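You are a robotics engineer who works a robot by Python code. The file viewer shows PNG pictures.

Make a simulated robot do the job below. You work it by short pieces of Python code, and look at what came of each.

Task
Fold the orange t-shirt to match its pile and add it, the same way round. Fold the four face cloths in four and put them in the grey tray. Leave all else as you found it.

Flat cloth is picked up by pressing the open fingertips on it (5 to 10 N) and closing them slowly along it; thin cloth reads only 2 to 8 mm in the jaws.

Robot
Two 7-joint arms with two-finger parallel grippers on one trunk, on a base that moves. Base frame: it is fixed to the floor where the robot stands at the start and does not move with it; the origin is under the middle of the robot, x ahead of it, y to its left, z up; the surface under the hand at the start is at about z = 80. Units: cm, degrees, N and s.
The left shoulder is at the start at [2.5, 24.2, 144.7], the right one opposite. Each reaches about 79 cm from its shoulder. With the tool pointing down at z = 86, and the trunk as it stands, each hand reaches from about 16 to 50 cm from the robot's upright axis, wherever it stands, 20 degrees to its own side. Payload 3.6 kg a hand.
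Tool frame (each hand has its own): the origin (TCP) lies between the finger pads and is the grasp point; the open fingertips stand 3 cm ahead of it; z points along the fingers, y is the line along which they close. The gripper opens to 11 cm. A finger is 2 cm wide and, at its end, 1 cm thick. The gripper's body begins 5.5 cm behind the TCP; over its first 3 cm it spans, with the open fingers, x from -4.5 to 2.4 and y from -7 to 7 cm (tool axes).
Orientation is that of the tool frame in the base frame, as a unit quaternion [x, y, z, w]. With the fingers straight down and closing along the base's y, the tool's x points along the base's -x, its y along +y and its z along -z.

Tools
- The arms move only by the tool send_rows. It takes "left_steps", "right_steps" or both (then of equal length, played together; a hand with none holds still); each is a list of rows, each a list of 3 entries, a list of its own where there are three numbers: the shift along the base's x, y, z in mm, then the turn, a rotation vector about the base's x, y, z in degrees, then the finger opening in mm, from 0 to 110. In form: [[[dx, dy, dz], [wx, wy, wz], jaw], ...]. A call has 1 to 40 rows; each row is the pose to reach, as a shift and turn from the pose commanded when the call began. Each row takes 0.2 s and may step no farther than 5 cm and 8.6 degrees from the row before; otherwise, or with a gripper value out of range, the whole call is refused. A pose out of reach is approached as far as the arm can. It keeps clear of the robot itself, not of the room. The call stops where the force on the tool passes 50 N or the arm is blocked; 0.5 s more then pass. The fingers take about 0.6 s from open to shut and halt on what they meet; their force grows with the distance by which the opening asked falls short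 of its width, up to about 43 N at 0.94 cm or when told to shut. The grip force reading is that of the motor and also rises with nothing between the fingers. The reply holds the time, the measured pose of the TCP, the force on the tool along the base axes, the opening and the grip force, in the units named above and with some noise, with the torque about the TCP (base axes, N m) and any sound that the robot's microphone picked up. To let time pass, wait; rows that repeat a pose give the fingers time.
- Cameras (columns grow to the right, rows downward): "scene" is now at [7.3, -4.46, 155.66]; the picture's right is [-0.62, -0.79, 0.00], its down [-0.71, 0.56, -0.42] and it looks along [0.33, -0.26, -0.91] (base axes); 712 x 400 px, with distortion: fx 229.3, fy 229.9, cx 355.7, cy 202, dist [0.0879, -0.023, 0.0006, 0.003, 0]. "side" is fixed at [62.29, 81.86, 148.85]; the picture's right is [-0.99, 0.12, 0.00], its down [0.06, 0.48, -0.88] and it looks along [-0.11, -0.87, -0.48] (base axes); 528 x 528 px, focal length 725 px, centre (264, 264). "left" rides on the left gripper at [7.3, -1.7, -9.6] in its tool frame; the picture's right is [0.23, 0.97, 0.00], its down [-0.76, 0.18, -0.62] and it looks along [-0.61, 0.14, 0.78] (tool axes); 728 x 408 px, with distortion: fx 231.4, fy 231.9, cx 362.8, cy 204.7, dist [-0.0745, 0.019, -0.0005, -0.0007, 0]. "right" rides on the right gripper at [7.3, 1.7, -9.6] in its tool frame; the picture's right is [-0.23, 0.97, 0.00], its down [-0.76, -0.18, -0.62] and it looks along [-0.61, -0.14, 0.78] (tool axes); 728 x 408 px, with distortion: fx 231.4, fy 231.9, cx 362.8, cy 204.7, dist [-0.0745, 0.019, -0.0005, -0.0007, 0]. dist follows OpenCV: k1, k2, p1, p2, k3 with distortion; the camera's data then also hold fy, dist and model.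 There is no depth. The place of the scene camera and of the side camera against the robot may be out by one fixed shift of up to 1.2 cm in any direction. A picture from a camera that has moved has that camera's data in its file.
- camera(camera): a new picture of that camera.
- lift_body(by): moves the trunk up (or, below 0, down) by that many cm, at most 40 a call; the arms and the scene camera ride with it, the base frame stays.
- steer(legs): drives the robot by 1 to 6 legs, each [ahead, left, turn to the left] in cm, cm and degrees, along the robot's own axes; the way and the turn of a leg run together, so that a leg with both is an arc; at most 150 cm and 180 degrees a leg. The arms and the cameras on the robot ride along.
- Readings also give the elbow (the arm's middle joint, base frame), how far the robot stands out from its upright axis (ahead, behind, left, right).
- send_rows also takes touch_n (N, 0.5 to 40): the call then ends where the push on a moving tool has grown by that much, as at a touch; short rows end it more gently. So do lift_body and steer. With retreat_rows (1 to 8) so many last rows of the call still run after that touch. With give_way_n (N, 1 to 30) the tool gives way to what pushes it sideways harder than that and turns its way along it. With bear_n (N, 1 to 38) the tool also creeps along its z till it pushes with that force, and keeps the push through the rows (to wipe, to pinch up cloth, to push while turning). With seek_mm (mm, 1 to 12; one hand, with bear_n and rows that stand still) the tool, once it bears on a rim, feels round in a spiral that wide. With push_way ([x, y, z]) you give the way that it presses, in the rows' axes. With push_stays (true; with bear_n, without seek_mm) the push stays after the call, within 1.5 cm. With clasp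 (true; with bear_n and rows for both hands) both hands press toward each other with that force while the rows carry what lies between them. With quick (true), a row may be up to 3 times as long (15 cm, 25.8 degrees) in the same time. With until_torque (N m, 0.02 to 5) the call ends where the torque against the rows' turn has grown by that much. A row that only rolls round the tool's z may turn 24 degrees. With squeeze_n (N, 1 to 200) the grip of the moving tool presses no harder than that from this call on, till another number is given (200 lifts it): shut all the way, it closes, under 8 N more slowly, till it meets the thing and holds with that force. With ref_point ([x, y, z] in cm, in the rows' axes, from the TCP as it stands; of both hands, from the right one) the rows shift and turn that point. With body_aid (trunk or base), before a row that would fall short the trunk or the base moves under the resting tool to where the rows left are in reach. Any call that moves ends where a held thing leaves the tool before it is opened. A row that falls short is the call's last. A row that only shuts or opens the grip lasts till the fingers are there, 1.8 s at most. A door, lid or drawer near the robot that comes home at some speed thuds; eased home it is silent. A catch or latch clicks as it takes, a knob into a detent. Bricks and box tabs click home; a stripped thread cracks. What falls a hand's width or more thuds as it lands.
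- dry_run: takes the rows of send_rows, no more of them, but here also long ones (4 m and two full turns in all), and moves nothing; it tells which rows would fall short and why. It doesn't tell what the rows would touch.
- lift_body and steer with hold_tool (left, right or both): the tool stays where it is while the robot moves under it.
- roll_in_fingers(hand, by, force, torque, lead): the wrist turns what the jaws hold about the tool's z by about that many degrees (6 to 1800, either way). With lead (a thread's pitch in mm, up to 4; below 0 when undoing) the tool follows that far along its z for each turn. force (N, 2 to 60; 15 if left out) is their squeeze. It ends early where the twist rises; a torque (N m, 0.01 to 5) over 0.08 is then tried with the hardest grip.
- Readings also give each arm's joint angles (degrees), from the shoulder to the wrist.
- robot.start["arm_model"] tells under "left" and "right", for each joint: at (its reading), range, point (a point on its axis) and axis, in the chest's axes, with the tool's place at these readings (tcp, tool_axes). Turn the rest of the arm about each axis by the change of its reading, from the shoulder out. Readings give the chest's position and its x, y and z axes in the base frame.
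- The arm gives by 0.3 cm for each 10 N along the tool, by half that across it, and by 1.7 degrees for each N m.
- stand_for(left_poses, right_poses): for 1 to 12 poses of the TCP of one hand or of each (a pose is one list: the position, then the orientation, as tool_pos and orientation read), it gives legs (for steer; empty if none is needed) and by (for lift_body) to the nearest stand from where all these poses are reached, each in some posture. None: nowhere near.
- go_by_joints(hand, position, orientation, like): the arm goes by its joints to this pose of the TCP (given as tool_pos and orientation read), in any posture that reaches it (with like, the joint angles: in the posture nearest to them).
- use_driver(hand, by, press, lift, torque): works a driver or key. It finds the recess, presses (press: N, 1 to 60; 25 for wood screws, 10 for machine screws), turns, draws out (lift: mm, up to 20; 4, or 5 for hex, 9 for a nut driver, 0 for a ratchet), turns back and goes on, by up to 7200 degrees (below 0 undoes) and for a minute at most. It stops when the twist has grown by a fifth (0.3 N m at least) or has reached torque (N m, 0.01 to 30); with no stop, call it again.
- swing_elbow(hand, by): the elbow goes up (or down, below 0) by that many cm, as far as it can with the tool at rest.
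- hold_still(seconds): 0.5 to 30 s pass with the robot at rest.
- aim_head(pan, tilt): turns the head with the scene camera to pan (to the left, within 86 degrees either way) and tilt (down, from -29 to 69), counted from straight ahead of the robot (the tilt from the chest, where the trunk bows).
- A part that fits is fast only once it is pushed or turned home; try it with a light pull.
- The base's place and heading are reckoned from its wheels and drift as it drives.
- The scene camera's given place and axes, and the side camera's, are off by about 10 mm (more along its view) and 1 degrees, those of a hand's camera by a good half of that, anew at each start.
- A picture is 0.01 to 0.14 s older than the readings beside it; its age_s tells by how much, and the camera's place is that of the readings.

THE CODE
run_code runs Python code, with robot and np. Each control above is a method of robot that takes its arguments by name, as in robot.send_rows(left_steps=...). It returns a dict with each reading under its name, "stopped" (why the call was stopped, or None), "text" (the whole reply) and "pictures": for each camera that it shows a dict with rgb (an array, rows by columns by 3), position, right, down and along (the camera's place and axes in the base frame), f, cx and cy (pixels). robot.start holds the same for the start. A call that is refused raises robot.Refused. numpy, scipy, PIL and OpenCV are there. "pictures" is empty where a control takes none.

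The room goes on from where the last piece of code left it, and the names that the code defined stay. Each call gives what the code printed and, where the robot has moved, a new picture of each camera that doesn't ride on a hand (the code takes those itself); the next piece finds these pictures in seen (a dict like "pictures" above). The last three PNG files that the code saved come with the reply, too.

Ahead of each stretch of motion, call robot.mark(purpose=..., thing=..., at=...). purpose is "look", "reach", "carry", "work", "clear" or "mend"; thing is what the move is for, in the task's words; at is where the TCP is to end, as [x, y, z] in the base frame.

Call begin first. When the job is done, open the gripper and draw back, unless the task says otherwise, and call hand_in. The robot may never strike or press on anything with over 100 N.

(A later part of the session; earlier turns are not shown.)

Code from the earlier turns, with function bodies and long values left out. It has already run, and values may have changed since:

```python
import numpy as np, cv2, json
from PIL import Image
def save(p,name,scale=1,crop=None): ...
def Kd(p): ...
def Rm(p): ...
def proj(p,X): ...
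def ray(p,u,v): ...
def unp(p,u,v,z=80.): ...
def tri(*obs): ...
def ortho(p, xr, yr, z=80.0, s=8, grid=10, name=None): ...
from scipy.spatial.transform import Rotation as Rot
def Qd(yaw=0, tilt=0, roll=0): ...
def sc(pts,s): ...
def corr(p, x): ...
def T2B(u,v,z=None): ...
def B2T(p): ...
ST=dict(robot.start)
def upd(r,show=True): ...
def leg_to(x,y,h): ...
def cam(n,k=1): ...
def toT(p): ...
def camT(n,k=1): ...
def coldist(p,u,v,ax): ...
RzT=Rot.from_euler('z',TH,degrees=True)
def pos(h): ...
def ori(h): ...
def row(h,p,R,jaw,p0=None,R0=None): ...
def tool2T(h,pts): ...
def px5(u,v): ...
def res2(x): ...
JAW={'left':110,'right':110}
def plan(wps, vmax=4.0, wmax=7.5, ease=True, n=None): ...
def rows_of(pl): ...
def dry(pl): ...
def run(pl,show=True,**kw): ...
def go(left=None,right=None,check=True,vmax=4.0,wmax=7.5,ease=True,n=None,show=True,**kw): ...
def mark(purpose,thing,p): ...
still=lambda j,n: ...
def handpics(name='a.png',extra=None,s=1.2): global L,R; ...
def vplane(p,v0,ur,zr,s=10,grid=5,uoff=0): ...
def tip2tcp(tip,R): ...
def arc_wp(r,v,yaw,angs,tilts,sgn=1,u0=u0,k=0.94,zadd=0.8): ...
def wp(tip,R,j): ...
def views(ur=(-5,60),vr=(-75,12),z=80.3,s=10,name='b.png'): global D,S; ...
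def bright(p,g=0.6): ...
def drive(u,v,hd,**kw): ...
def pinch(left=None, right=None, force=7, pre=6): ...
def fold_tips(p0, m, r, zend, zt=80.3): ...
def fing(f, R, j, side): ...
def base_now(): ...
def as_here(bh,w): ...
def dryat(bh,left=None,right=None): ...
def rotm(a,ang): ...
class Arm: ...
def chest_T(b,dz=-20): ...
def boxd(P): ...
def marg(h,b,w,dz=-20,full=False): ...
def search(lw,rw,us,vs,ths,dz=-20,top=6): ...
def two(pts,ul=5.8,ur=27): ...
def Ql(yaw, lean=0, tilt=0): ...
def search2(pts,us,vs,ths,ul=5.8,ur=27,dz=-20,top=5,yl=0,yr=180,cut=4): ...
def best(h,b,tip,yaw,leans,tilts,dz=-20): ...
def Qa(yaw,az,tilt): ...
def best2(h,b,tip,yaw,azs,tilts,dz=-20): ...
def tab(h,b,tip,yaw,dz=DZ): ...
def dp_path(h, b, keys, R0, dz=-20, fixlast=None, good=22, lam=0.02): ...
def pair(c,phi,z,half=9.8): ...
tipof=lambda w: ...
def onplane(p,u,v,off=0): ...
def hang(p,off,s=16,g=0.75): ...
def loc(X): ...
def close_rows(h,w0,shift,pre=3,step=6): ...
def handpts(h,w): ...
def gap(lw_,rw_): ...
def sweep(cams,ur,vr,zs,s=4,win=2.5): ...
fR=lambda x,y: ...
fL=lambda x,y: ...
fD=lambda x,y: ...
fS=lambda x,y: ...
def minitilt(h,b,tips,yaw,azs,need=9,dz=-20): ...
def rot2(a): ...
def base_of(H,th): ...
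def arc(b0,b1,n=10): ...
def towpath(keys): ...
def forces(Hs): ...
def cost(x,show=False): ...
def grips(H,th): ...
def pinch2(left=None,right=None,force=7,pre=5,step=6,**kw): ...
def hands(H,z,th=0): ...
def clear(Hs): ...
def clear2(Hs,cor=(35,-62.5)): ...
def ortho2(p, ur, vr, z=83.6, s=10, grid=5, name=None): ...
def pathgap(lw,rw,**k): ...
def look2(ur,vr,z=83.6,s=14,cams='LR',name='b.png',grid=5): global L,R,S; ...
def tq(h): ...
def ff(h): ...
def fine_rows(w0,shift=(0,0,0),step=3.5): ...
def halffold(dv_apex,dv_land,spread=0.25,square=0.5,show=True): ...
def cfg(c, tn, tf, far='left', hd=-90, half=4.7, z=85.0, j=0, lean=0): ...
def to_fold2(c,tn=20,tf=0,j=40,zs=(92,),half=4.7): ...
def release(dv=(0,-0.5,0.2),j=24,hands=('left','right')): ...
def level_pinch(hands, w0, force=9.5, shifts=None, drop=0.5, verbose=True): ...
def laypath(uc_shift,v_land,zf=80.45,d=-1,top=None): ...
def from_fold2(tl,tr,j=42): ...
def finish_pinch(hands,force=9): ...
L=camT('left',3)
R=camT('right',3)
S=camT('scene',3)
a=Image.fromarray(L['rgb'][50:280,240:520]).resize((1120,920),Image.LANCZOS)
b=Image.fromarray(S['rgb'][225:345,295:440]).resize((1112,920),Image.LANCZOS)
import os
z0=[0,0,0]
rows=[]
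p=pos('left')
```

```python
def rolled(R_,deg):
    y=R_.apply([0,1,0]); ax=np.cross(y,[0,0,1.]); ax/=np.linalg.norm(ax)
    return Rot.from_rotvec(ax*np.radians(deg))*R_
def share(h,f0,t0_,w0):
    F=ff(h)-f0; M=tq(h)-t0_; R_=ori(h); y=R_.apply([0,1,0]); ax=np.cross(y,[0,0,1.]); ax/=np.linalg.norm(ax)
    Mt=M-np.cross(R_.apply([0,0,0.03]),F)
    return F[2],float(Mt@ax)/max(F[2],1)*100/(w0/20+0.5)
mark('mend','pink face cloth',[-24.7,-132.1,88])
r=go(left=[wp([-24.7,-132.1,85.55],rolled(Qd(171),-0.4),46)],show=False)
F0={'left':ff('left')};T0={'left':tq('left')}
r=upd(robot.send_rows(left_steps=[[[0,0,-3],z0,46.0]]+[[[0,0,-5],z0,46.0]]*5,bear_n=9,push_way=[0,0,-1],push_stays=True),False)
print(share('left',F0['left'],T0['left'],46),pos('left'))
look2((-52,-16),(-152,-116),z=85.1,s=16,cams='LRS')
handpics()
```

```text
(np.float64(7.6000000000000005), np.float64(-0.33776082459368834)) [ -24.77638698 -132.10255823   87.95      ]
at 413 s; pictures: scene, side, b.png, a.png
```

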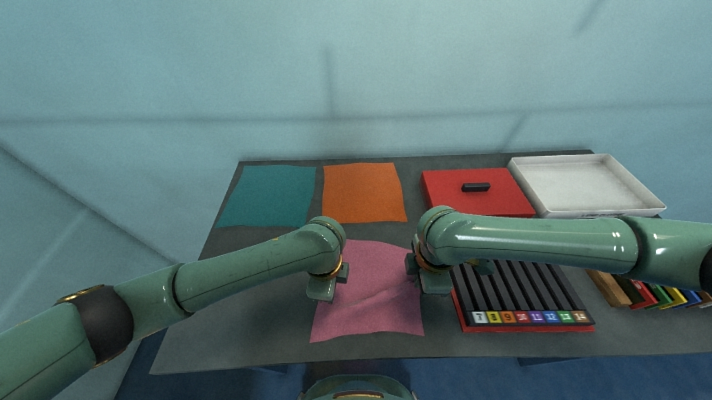

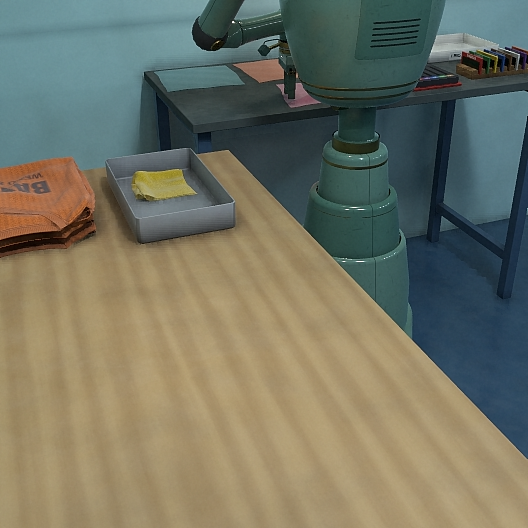

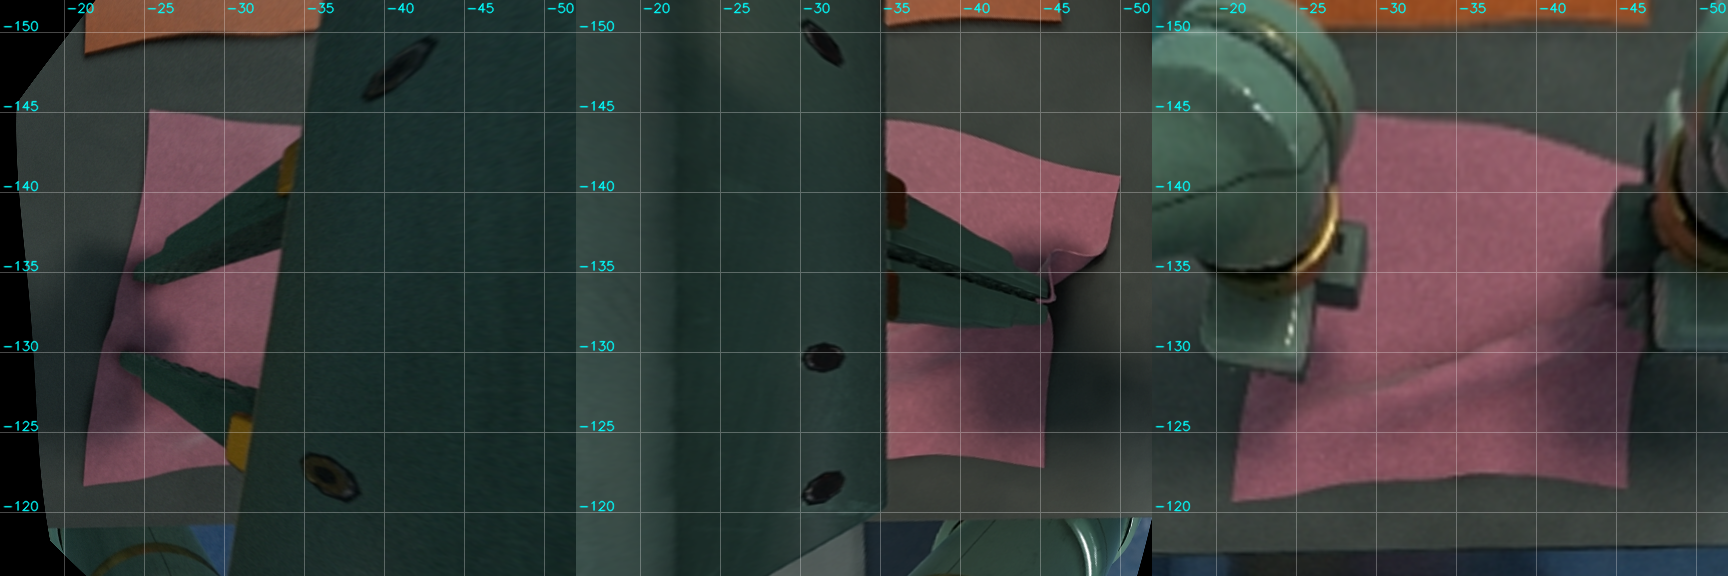

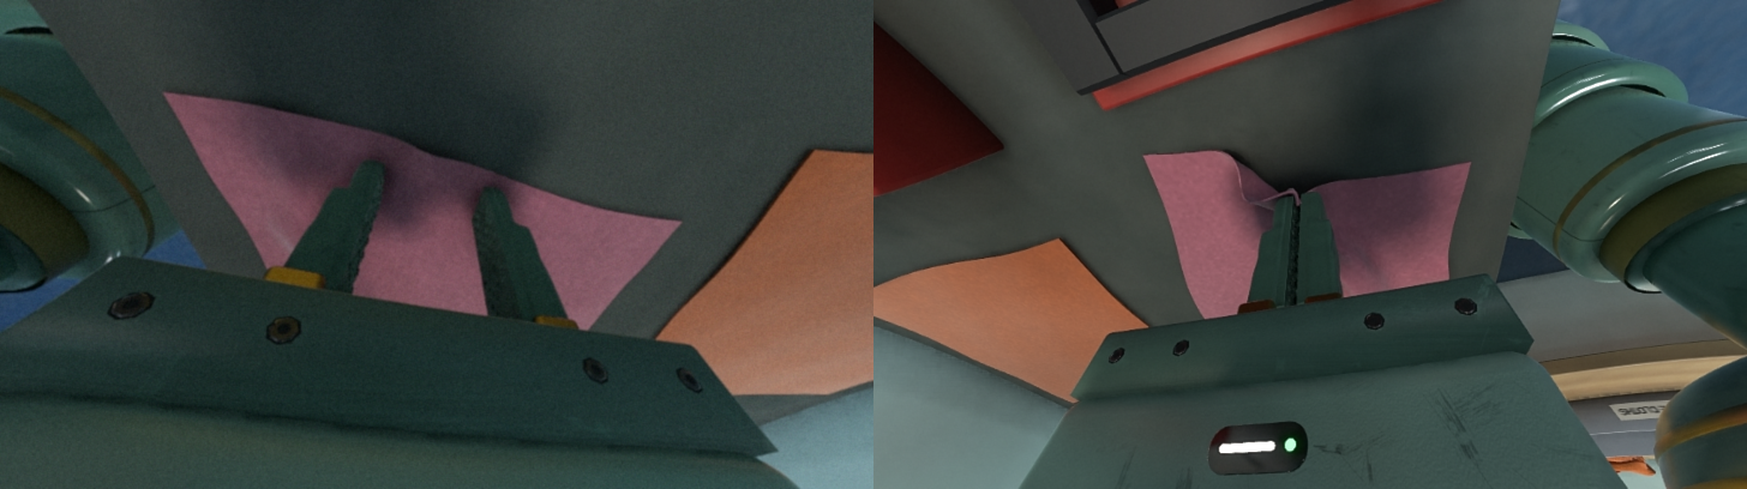

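```python
rr=fine_rows(46)
r=upd(robot.send_rows(left_steps=[[[0,0,0],z0,46.0]]+rr,bear_n=9.5,push_way=[0,0,-1]),False); JAW['left']=0
print(r.get('stopped'),ST['left_grip_width'],ST['left_grip_force'],pos('left'),ST['time_s'])
look2((-52,-16),(-152,-116),z=85.1,s=16,cams='LRS')
Image.fromarray(np.hstack([L['rgb'][80:280,240:480],R['rgb'][80:280,240:480]])).resize((1680,700),Image.LANCZOS).save('a.png')
```

```text
None 0.3 6.0 [ -24.74183216 -132.00818681   87.96      ] 422.6
at 423 s; pictures: scene, side, b.png, a.png
```

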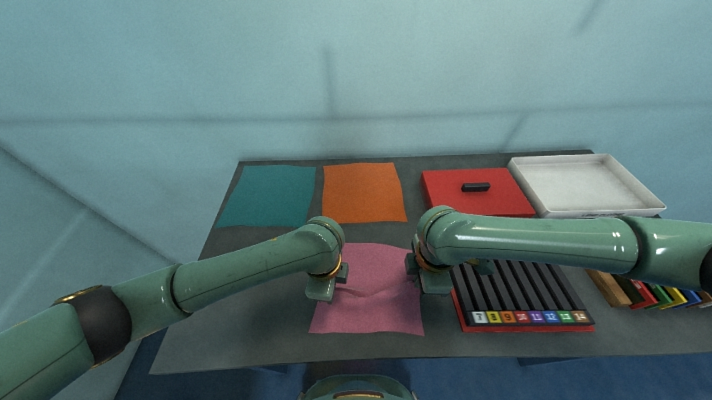

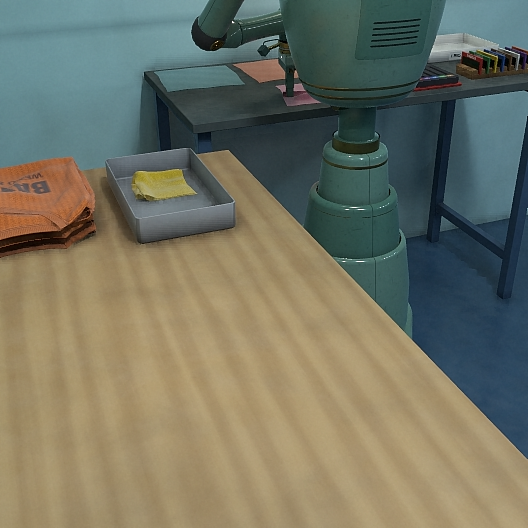

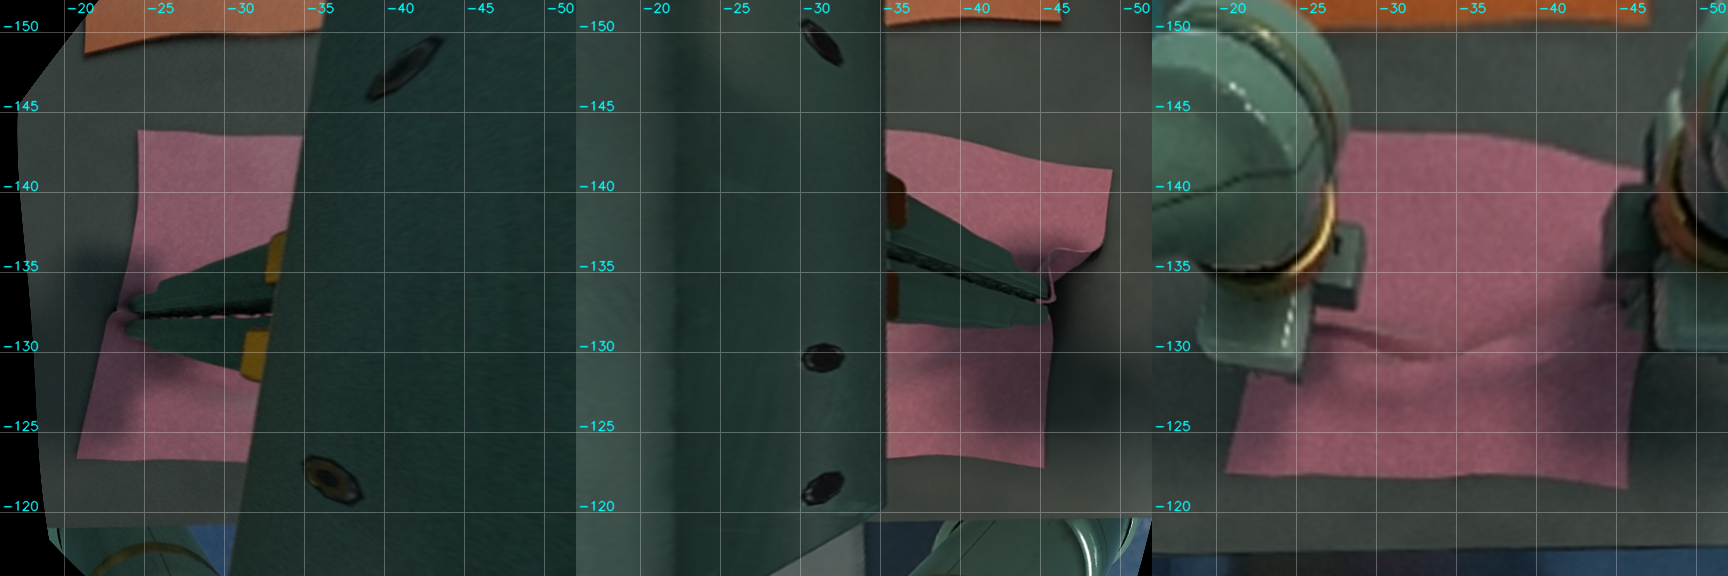

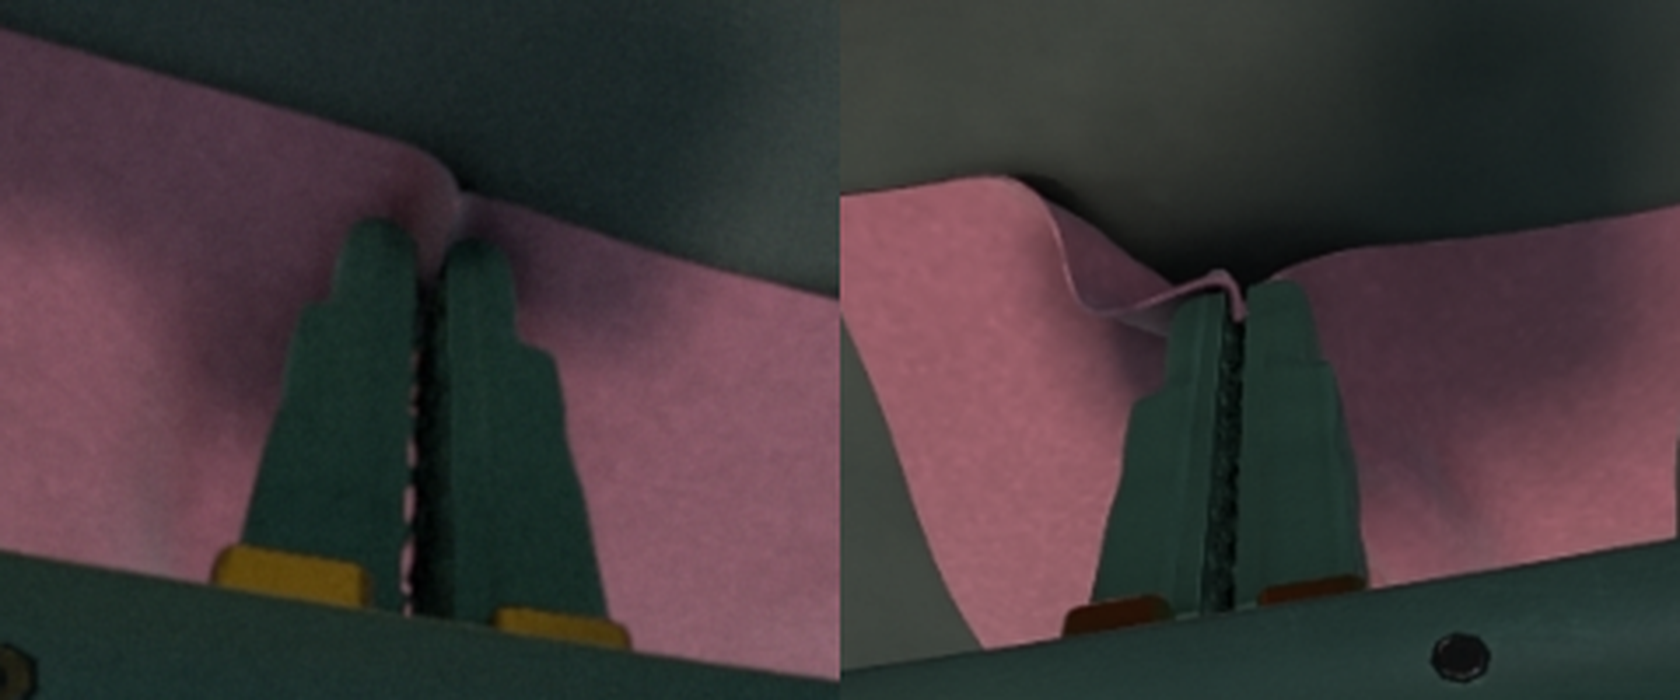

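```python
def halffold2(ul,ur,v0,dv_apex,dv_land,zl=85.0,zr=85.2,sk=0.0):
    tl=tipof((pos('left'),ori('left'),0)); tr=tipof((pos('right'),ori('right'),0))
    d=np.sign(dv_land-dv_apex); Ld=abs(dv_land-dv_apex)
    prof=[(dv_apex*0.3,5.0),(dv_apex*0.9,10.5),(dv_apex+d*0.06*Ld,12.2),(dv_apex+d*0.3*Ld,10.0),(dv_apex+d*0.65*Ld,5.5),(dv_land,1.0)]
    lw=[];rw=[]
    for i,(dv,h) in enumerate(prof):
        f=min(1,(i+1)/2)
        lw.append(wp([tl[0]+(ul-tl[0])*f,tl[1]+(v0+sk-tl[1])*f+dv,zl+h],Qd(180),0))
        rw.append(wp([tr[0]+(ur-tr[0])*f,tr[1]+(v0-sk-tr[1])*f+dv,zr+h],Qd(0),0))
    return lw,rw
lw,rw=halffold2(-23.9,-45.4,-132.4,2.0,-10.8)
mark('work','pink face cloth',lw[-1][0])
r=go(left=lw,right=rw,vmax=3.0)
look2((-52,-16),(-152,-116),z=85.3,s=16,cams='LRS')
handpics()
```

```text
t 425.5 stopped None
  left T [ -23.88 -143.24   88.68] F [-0.3, 0.6, 1.2] w 0.28 g 6.2 elb [  -1.5 -125.1  110. ] q [46.2, 14.4, -65.0, 79.5, 79.4, -109.4, 0.3]
  right T [ -45.41 -143.34   89.37] F [-0.9, -0.4, 4.2] w 0.25 g 4.5 elb [ -67.9 -127.2  116.8] q [61.3, 29.6, -87.4, 86.8, 89.4, -90.4, -3.5]
  base [18.05, -97.45, -75.7] [-30.5 -98.9] chest [18.29, -99.69, 131.84] [0.2433, -0.9683, -0.0556] out [50.0, 32.0, 37.0, 44.0]
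   {"left joints allow a turn about the tool's z of": [170.0, -190.0], "right joints allow a turn about the tool's z of": [170.0, -160.0]}
at 426 s; pictures: scene, side, b.png, a.png
```

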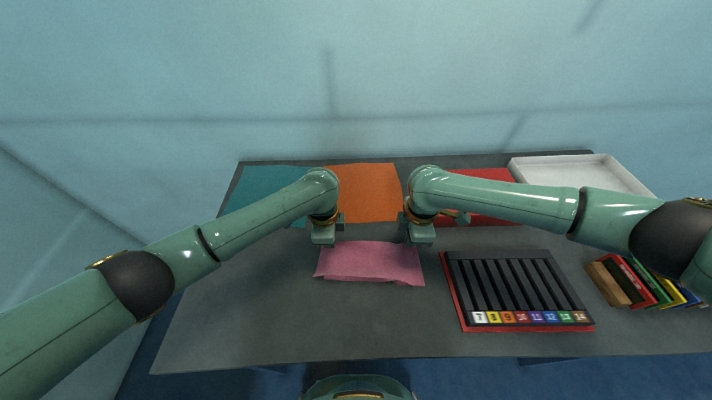

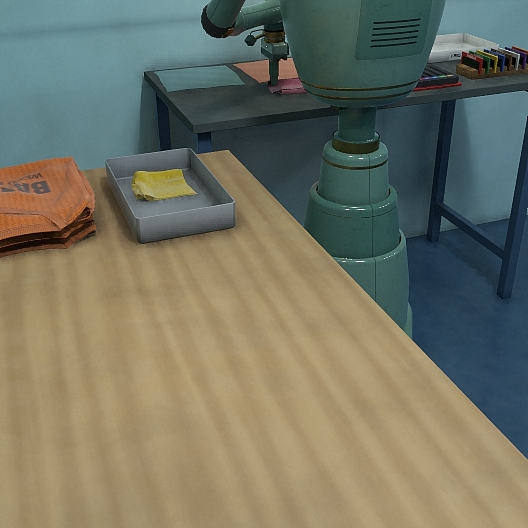

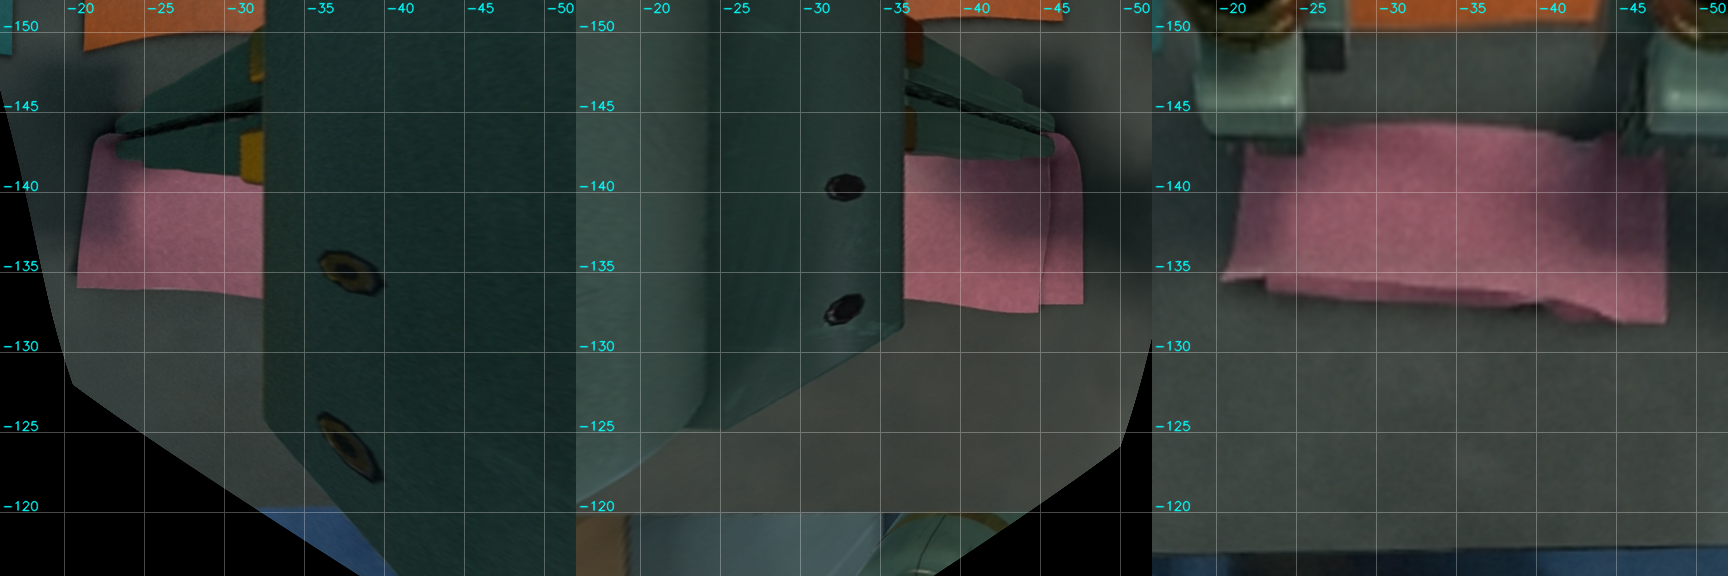

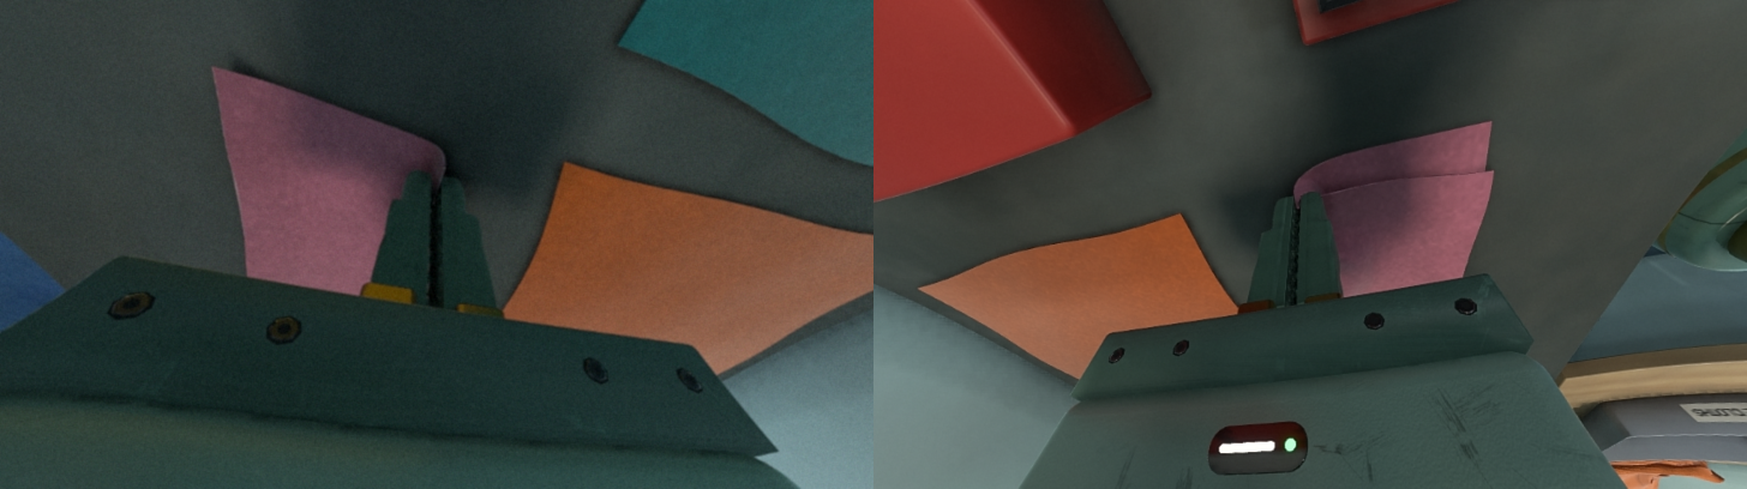

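```python
print(ff('right'),tq('right'),ff('left'),tq('left'))
print({k:v for k,v in ST.items() if 'torque' in k or 'sound' in k or 'heard' in k})
a=Image.fromarray(S['rgb'][150:300,300:540]).resize((1680,1050),Image.LANCZOS); a.save('a.png')
```

```text
[-0.9712008  -0.16361237  4.2       ] [ 0.00222513 -0.03154439  0.01      ] [-0.14136102  0.65575686  1.2       ] [-0.05366472 -0.04816739  0.        ]
{'left_wrist_torque': [-0.04, -0.06, 0.0], 'right_wrist_torque': [0.01, -0.03, 0.01]}
at 426 s; pictures: a.png
```

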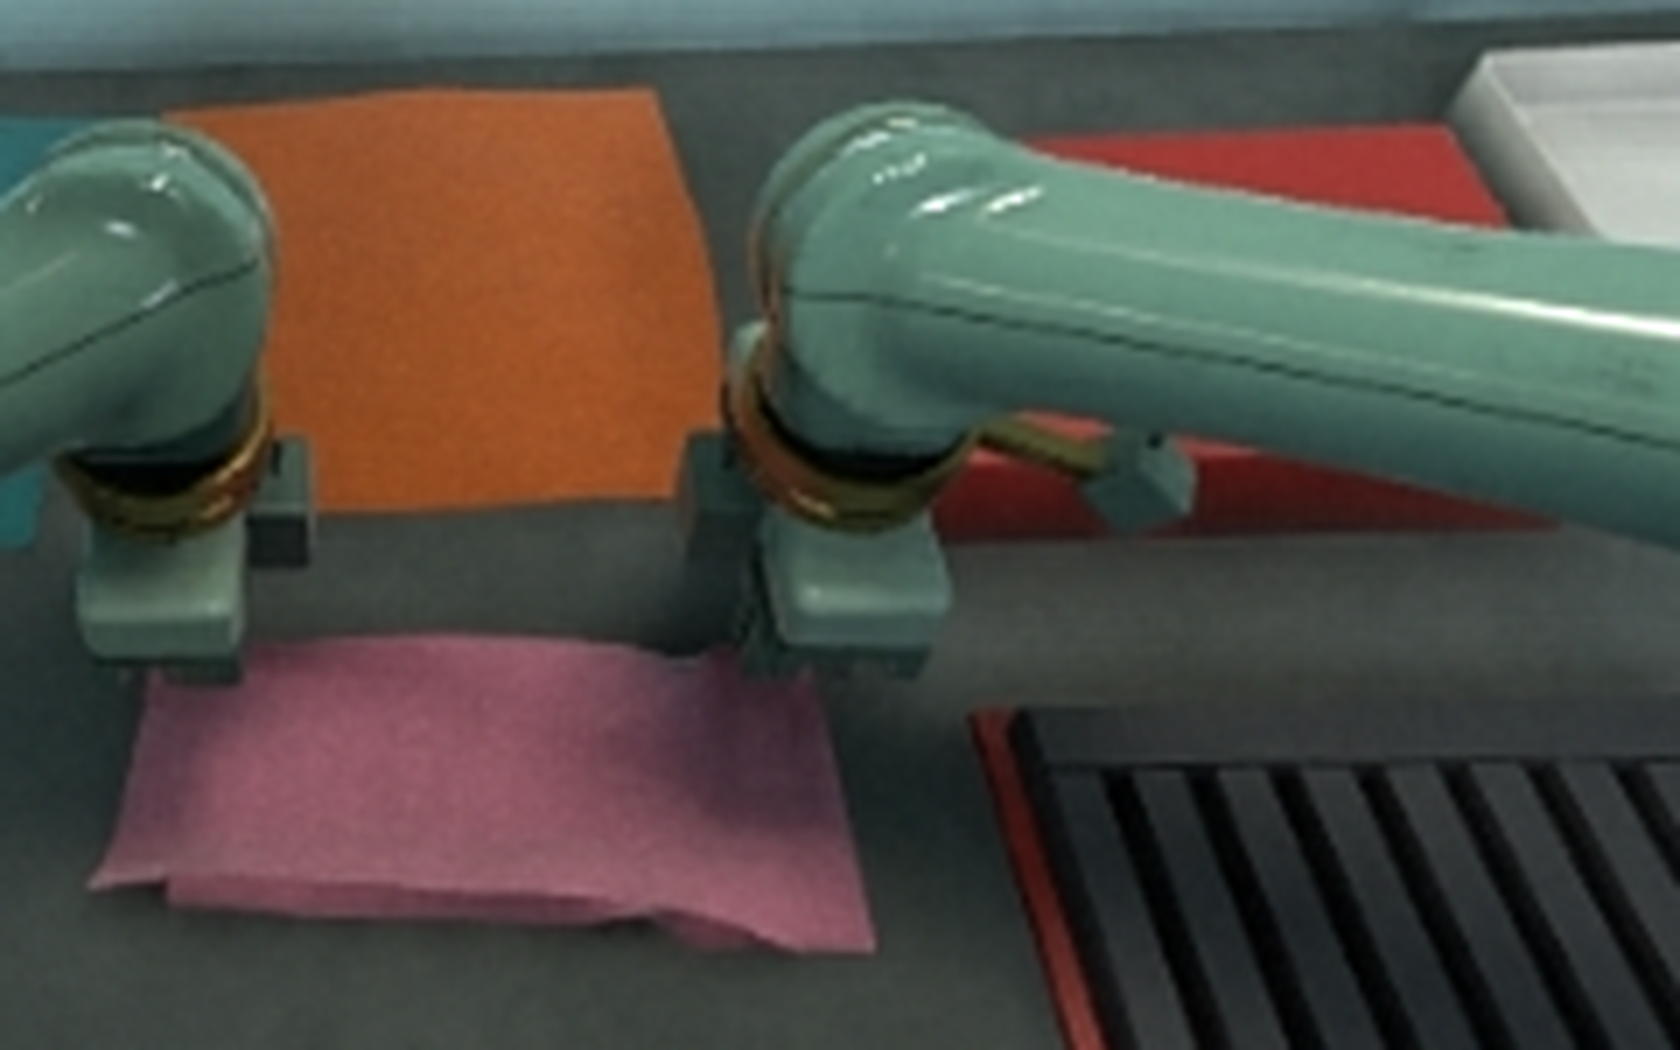

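```python
D=camT('side',4); S=camT('scene',4)
a=Image.fromarray(D['rgb'][66:106,255:325]).resize((1400,800),Image.BICUBIC)
b=Image.fromarray(S['rgb'][255:295,310:430]).resize((1400,467),Image.BICUBIC)
im=np.vstack([np.array(a),np.array(b)]).astype(float); im=np.clip(im*1.6,0,255).astype(np.uint8)
Image.fromarray(im).save('a.png')
```

```text
at 426 s; pictures: a.png
```

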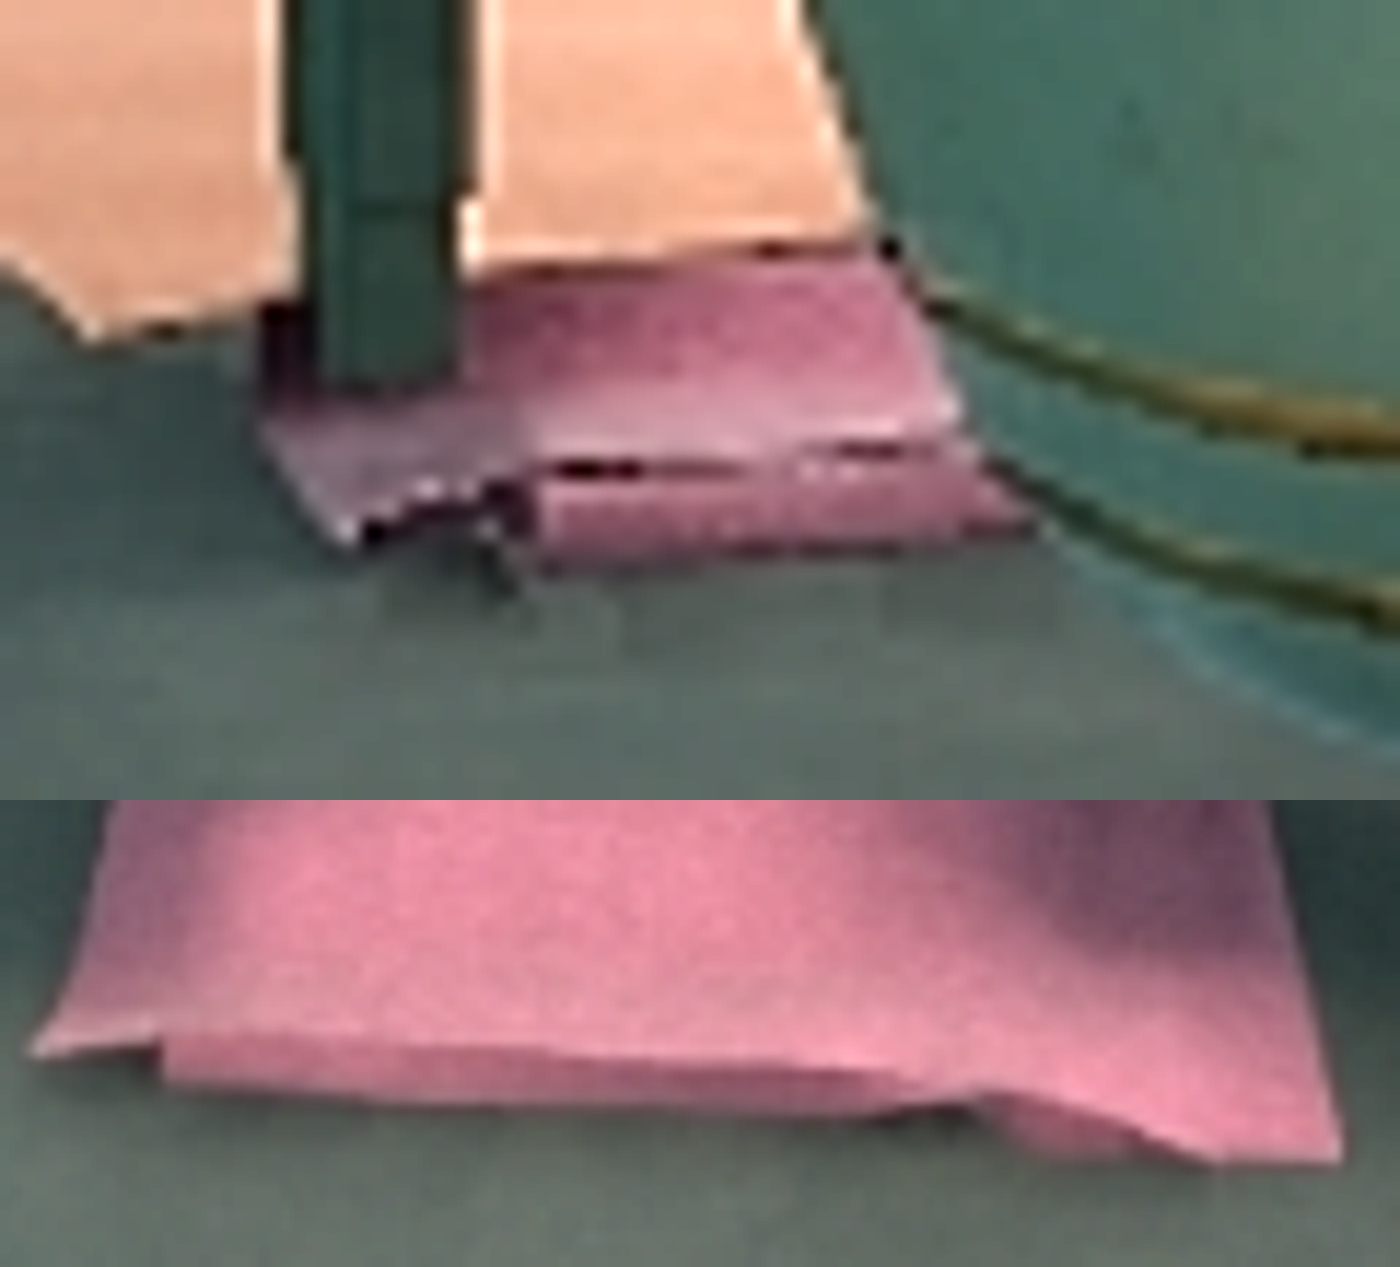

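```python
ul,ur=-23.9,-45.4
prof=[(-140.5,5),(-135,10.5),(-130.5,14.0),(-129.0,15.2)]
lw=[wp([ul,v,85+h],Qd(180),0) for v,h in prof]; rw=[wp([ur,v,85.2+h],Qd(0),0) for v,h in prof]
mark('mend','pink face cloth',lw[-1][0])
r=go(left=lw,right=rw,vmax=3.0)
D=camT('side',2); handpics()
Image.fromarray(D['rgb'][30:120,240:340]).resize((1000,900),Image.BICUBIC).save('b.png')
```

```text
t 427.9 stopped None
  left T [ -23.8  -129.02  103.2 ] F [-0.6, 0.3, 0.8] w 0.28 g 6.1 elb [   4.3 -128.   116.1] q [59.6, 26.0, -76.9, 126.2, 112.3, -133.0, 52.9]
  right T [ -45.4  -128.95  103.25] F [0.2, 0.4, -0.1] w 0.25 g 4.2 elb [ -74.1 -126.5  124.2] q [75.8, 42.9, -92.9, 133.3, 104.5, -106.7, 34.7]
  base [18.05, -97.45, -75.7] [-30.5 -98.9] chest [18.31, -99.71, 131.85] [0.2434, -0.9683, -0.0558] out [37.0, 32.0, 42.0, 50.0]
   {"left joints allow a turn about the tool's z of": [240.0, -130.0], "right joints allow a turn about the tool's z of": [140.0, -230.0]}
at 430 s; pictures: scene, side, a.png, b.png
```

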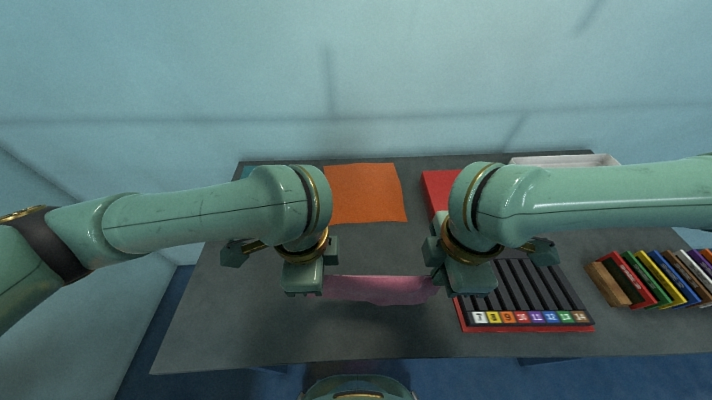

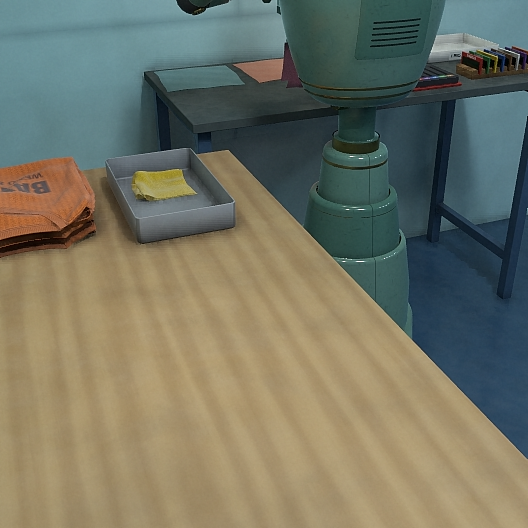

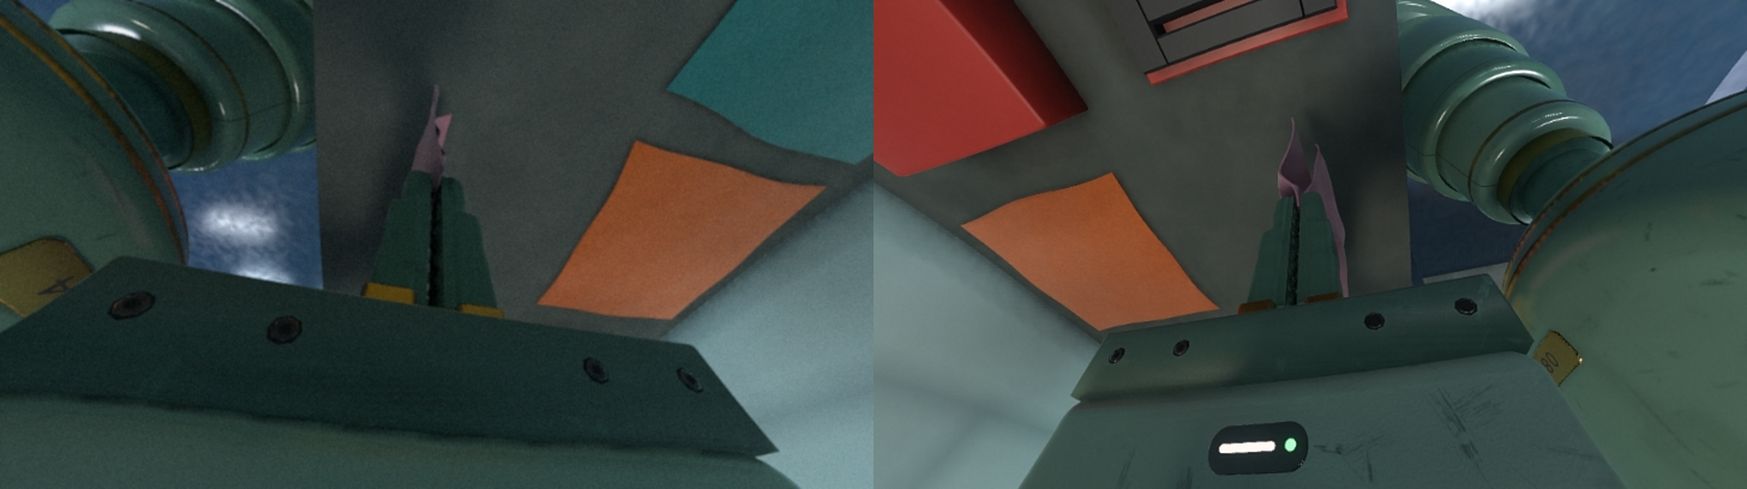

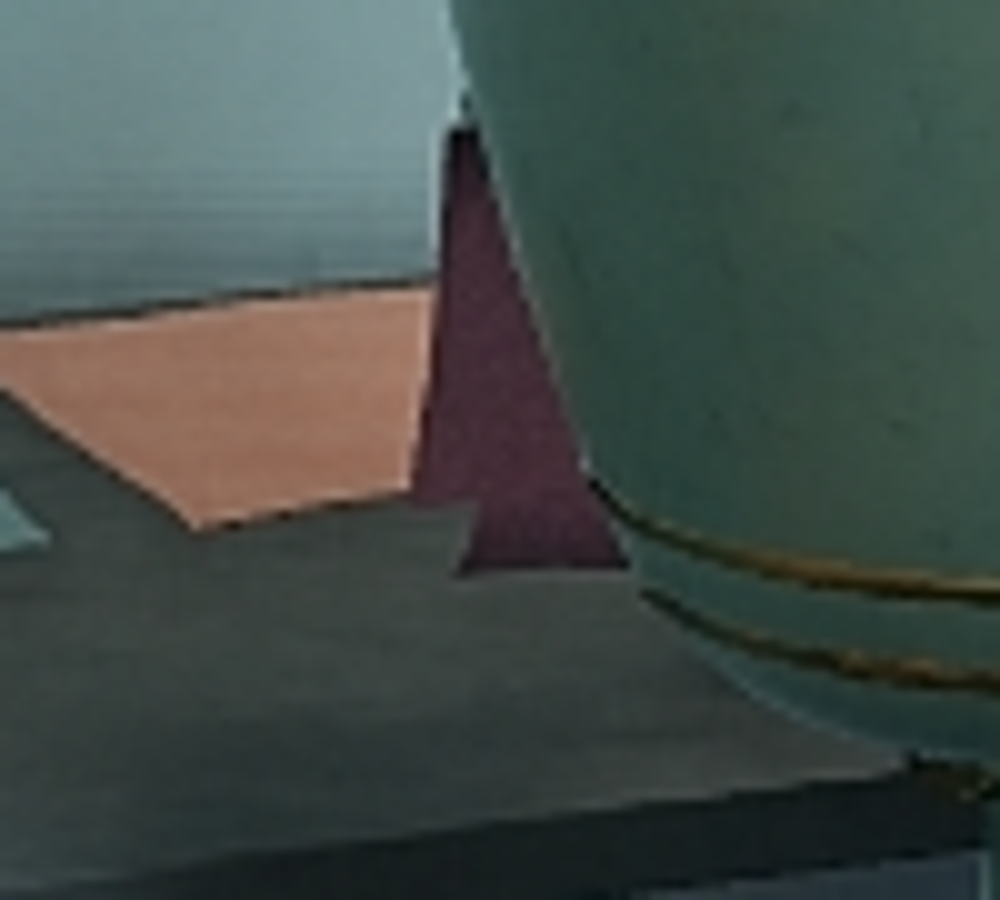

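```python
prof=[(-130.2,13.2),(-132.2,10.5),(-135.8,6.7),(-139.8,3.2),(-142.8,1.3)]
lw=[wp([ul,v,85+h],Qd(180),0) for v,h in prof]; rw=[wp([ur,v,85.2+h],Qd(0),0) for v,h in prof]
mark('work','pink face cloth',lw[-1][0])
r=go(left=lw,right=rw,vmax=2.8)
look2((-52,-16),(-152,-120),z=85.3,s=16,cams='LRS')
handpics()
```

```text
t 432.7 stopped None
  left T [ -23.99 -142.84   89.29] F [-0.2, 0.9, 1.3] w 0.28 g 6.0 elb [  -1.2 -124.8  109.6] q [45.2, 14.9, -63.5, 82.2, 79.4, -111.4, 1.4]
  right T [ -45.39 -142.74   89.51] F [-0.4, 0.2, 0.0] w 0.25 g 4.1 elb [ -68.3 -127.2  116.9] q [61.7, 30.3, -88.2, 88.7, 89.5, -90.4, -2.2]
  base [18.05, -97.45, -75.7] [-30.5 -98.9] chest [18.3, -99.71, 131.76] [0.2434, -0.9683, -0.0562] out [50.0, 32.0, 37.0, 44.0]
   {"left joints allow a turn about the tool's z of": [170.0, -190.0], "right joints allow a turn about the tool's z of": [170.0, -170.0]}
at 433 s; pictures: scene, side, b.png, a.png
```

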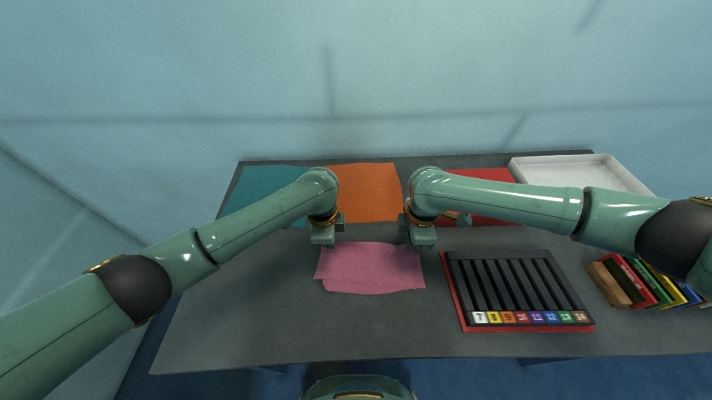

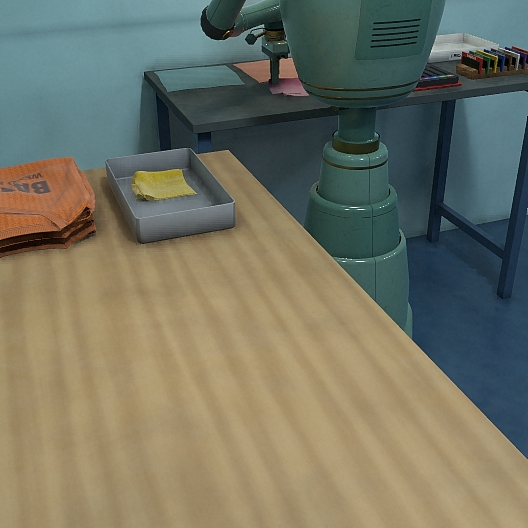

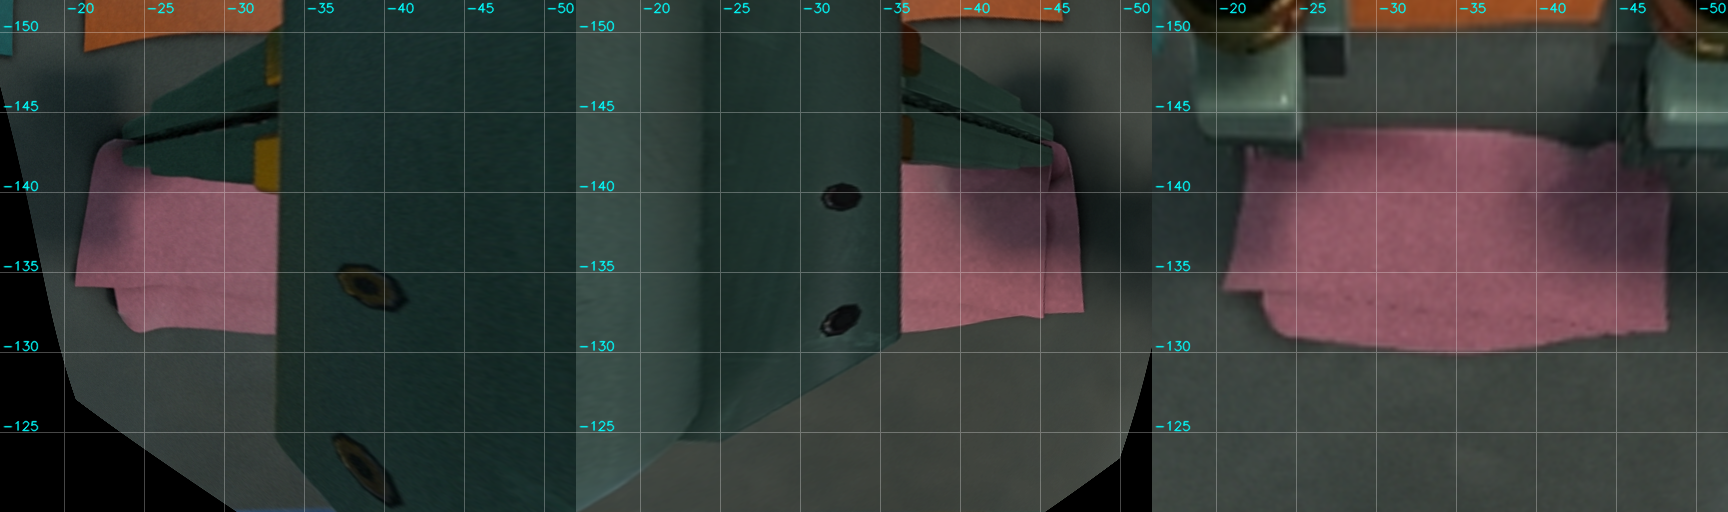

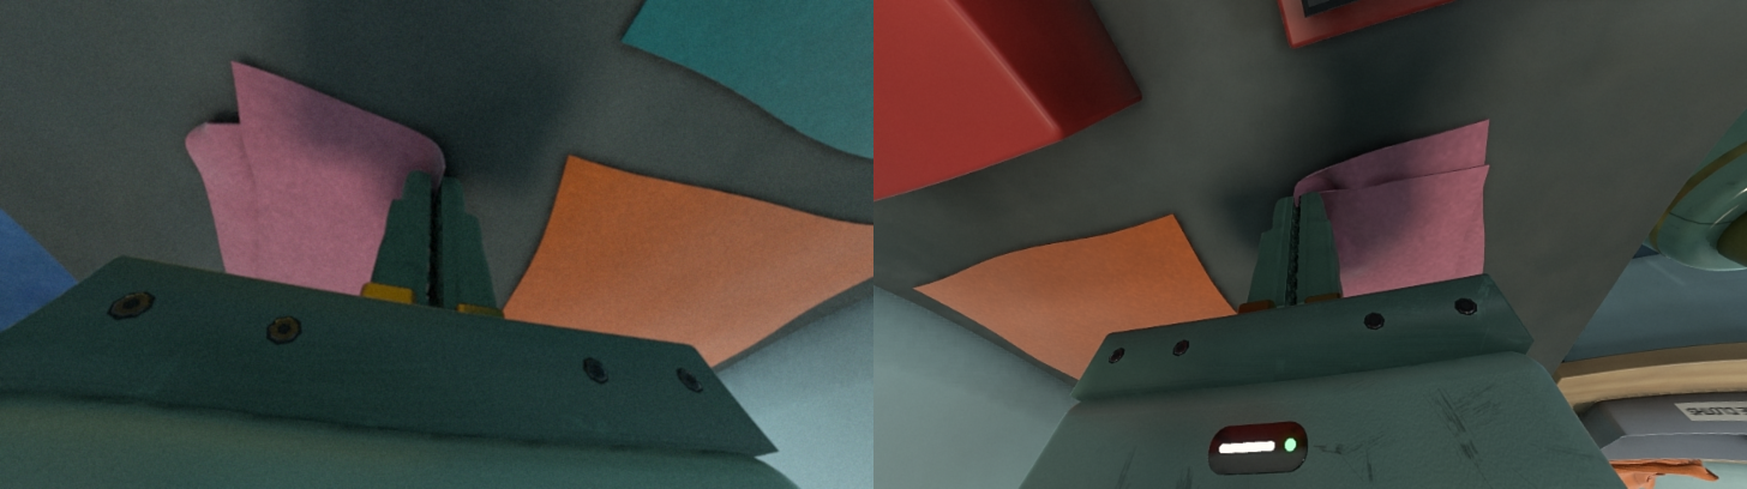

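```python
mark('mend','pink face cloth',[-24,-137.2,90])
release()
pl_,pr_=pos('left'),pos('right')
r=go(left=[(pl_+[0,-0.3,2.6],ori('left'),24),wp([-23.8,-137.3,88.0],Qd(180),24)],right=[(pr_+[0,-0.3,2.6],ori('right'),24),wp([-43.5,-135.6,88.2],Qd(0),24)],show=True)
look2((-52,-16),(-152,-120),z=85.3,s=16,cams='LRS')
handpics()
```

```text
t 435.3 stopped None
  left T [ -23.85 -137.36   91.01] F [0.0, 0.7, 1.0] w 2.39 g 0.1 elb [   1.3 -123.1  108.9] q [41.9, 19.7, -65.6, 97.5, 83.6, -119.4, 15.1]
  right T [ -43.51 -135.62   91.17] F [-0.3, 0.1, 0.1] w 2.44 g 0.0 elb [ -70.1 -126.2  117.1] q [61.3, 33.9, -92.1, 106.4, 86.8, -94.8, 14.4]
  base [18.05, -97.45, -75.7] [-30.5 -98.9] chest [18.31, -99.72, 131.82] [0.2434, -0.9683, -0.0561] out [44.0, 32.0, 39.0, 45.0]
   {"left joints allow a turn about the tool's z of": [180.0, -160.0], "right joints allow a turn about the tool's z of": [150.0, -180.0]}
at 435 s; pictures: scene, side, b.png, a.png
```

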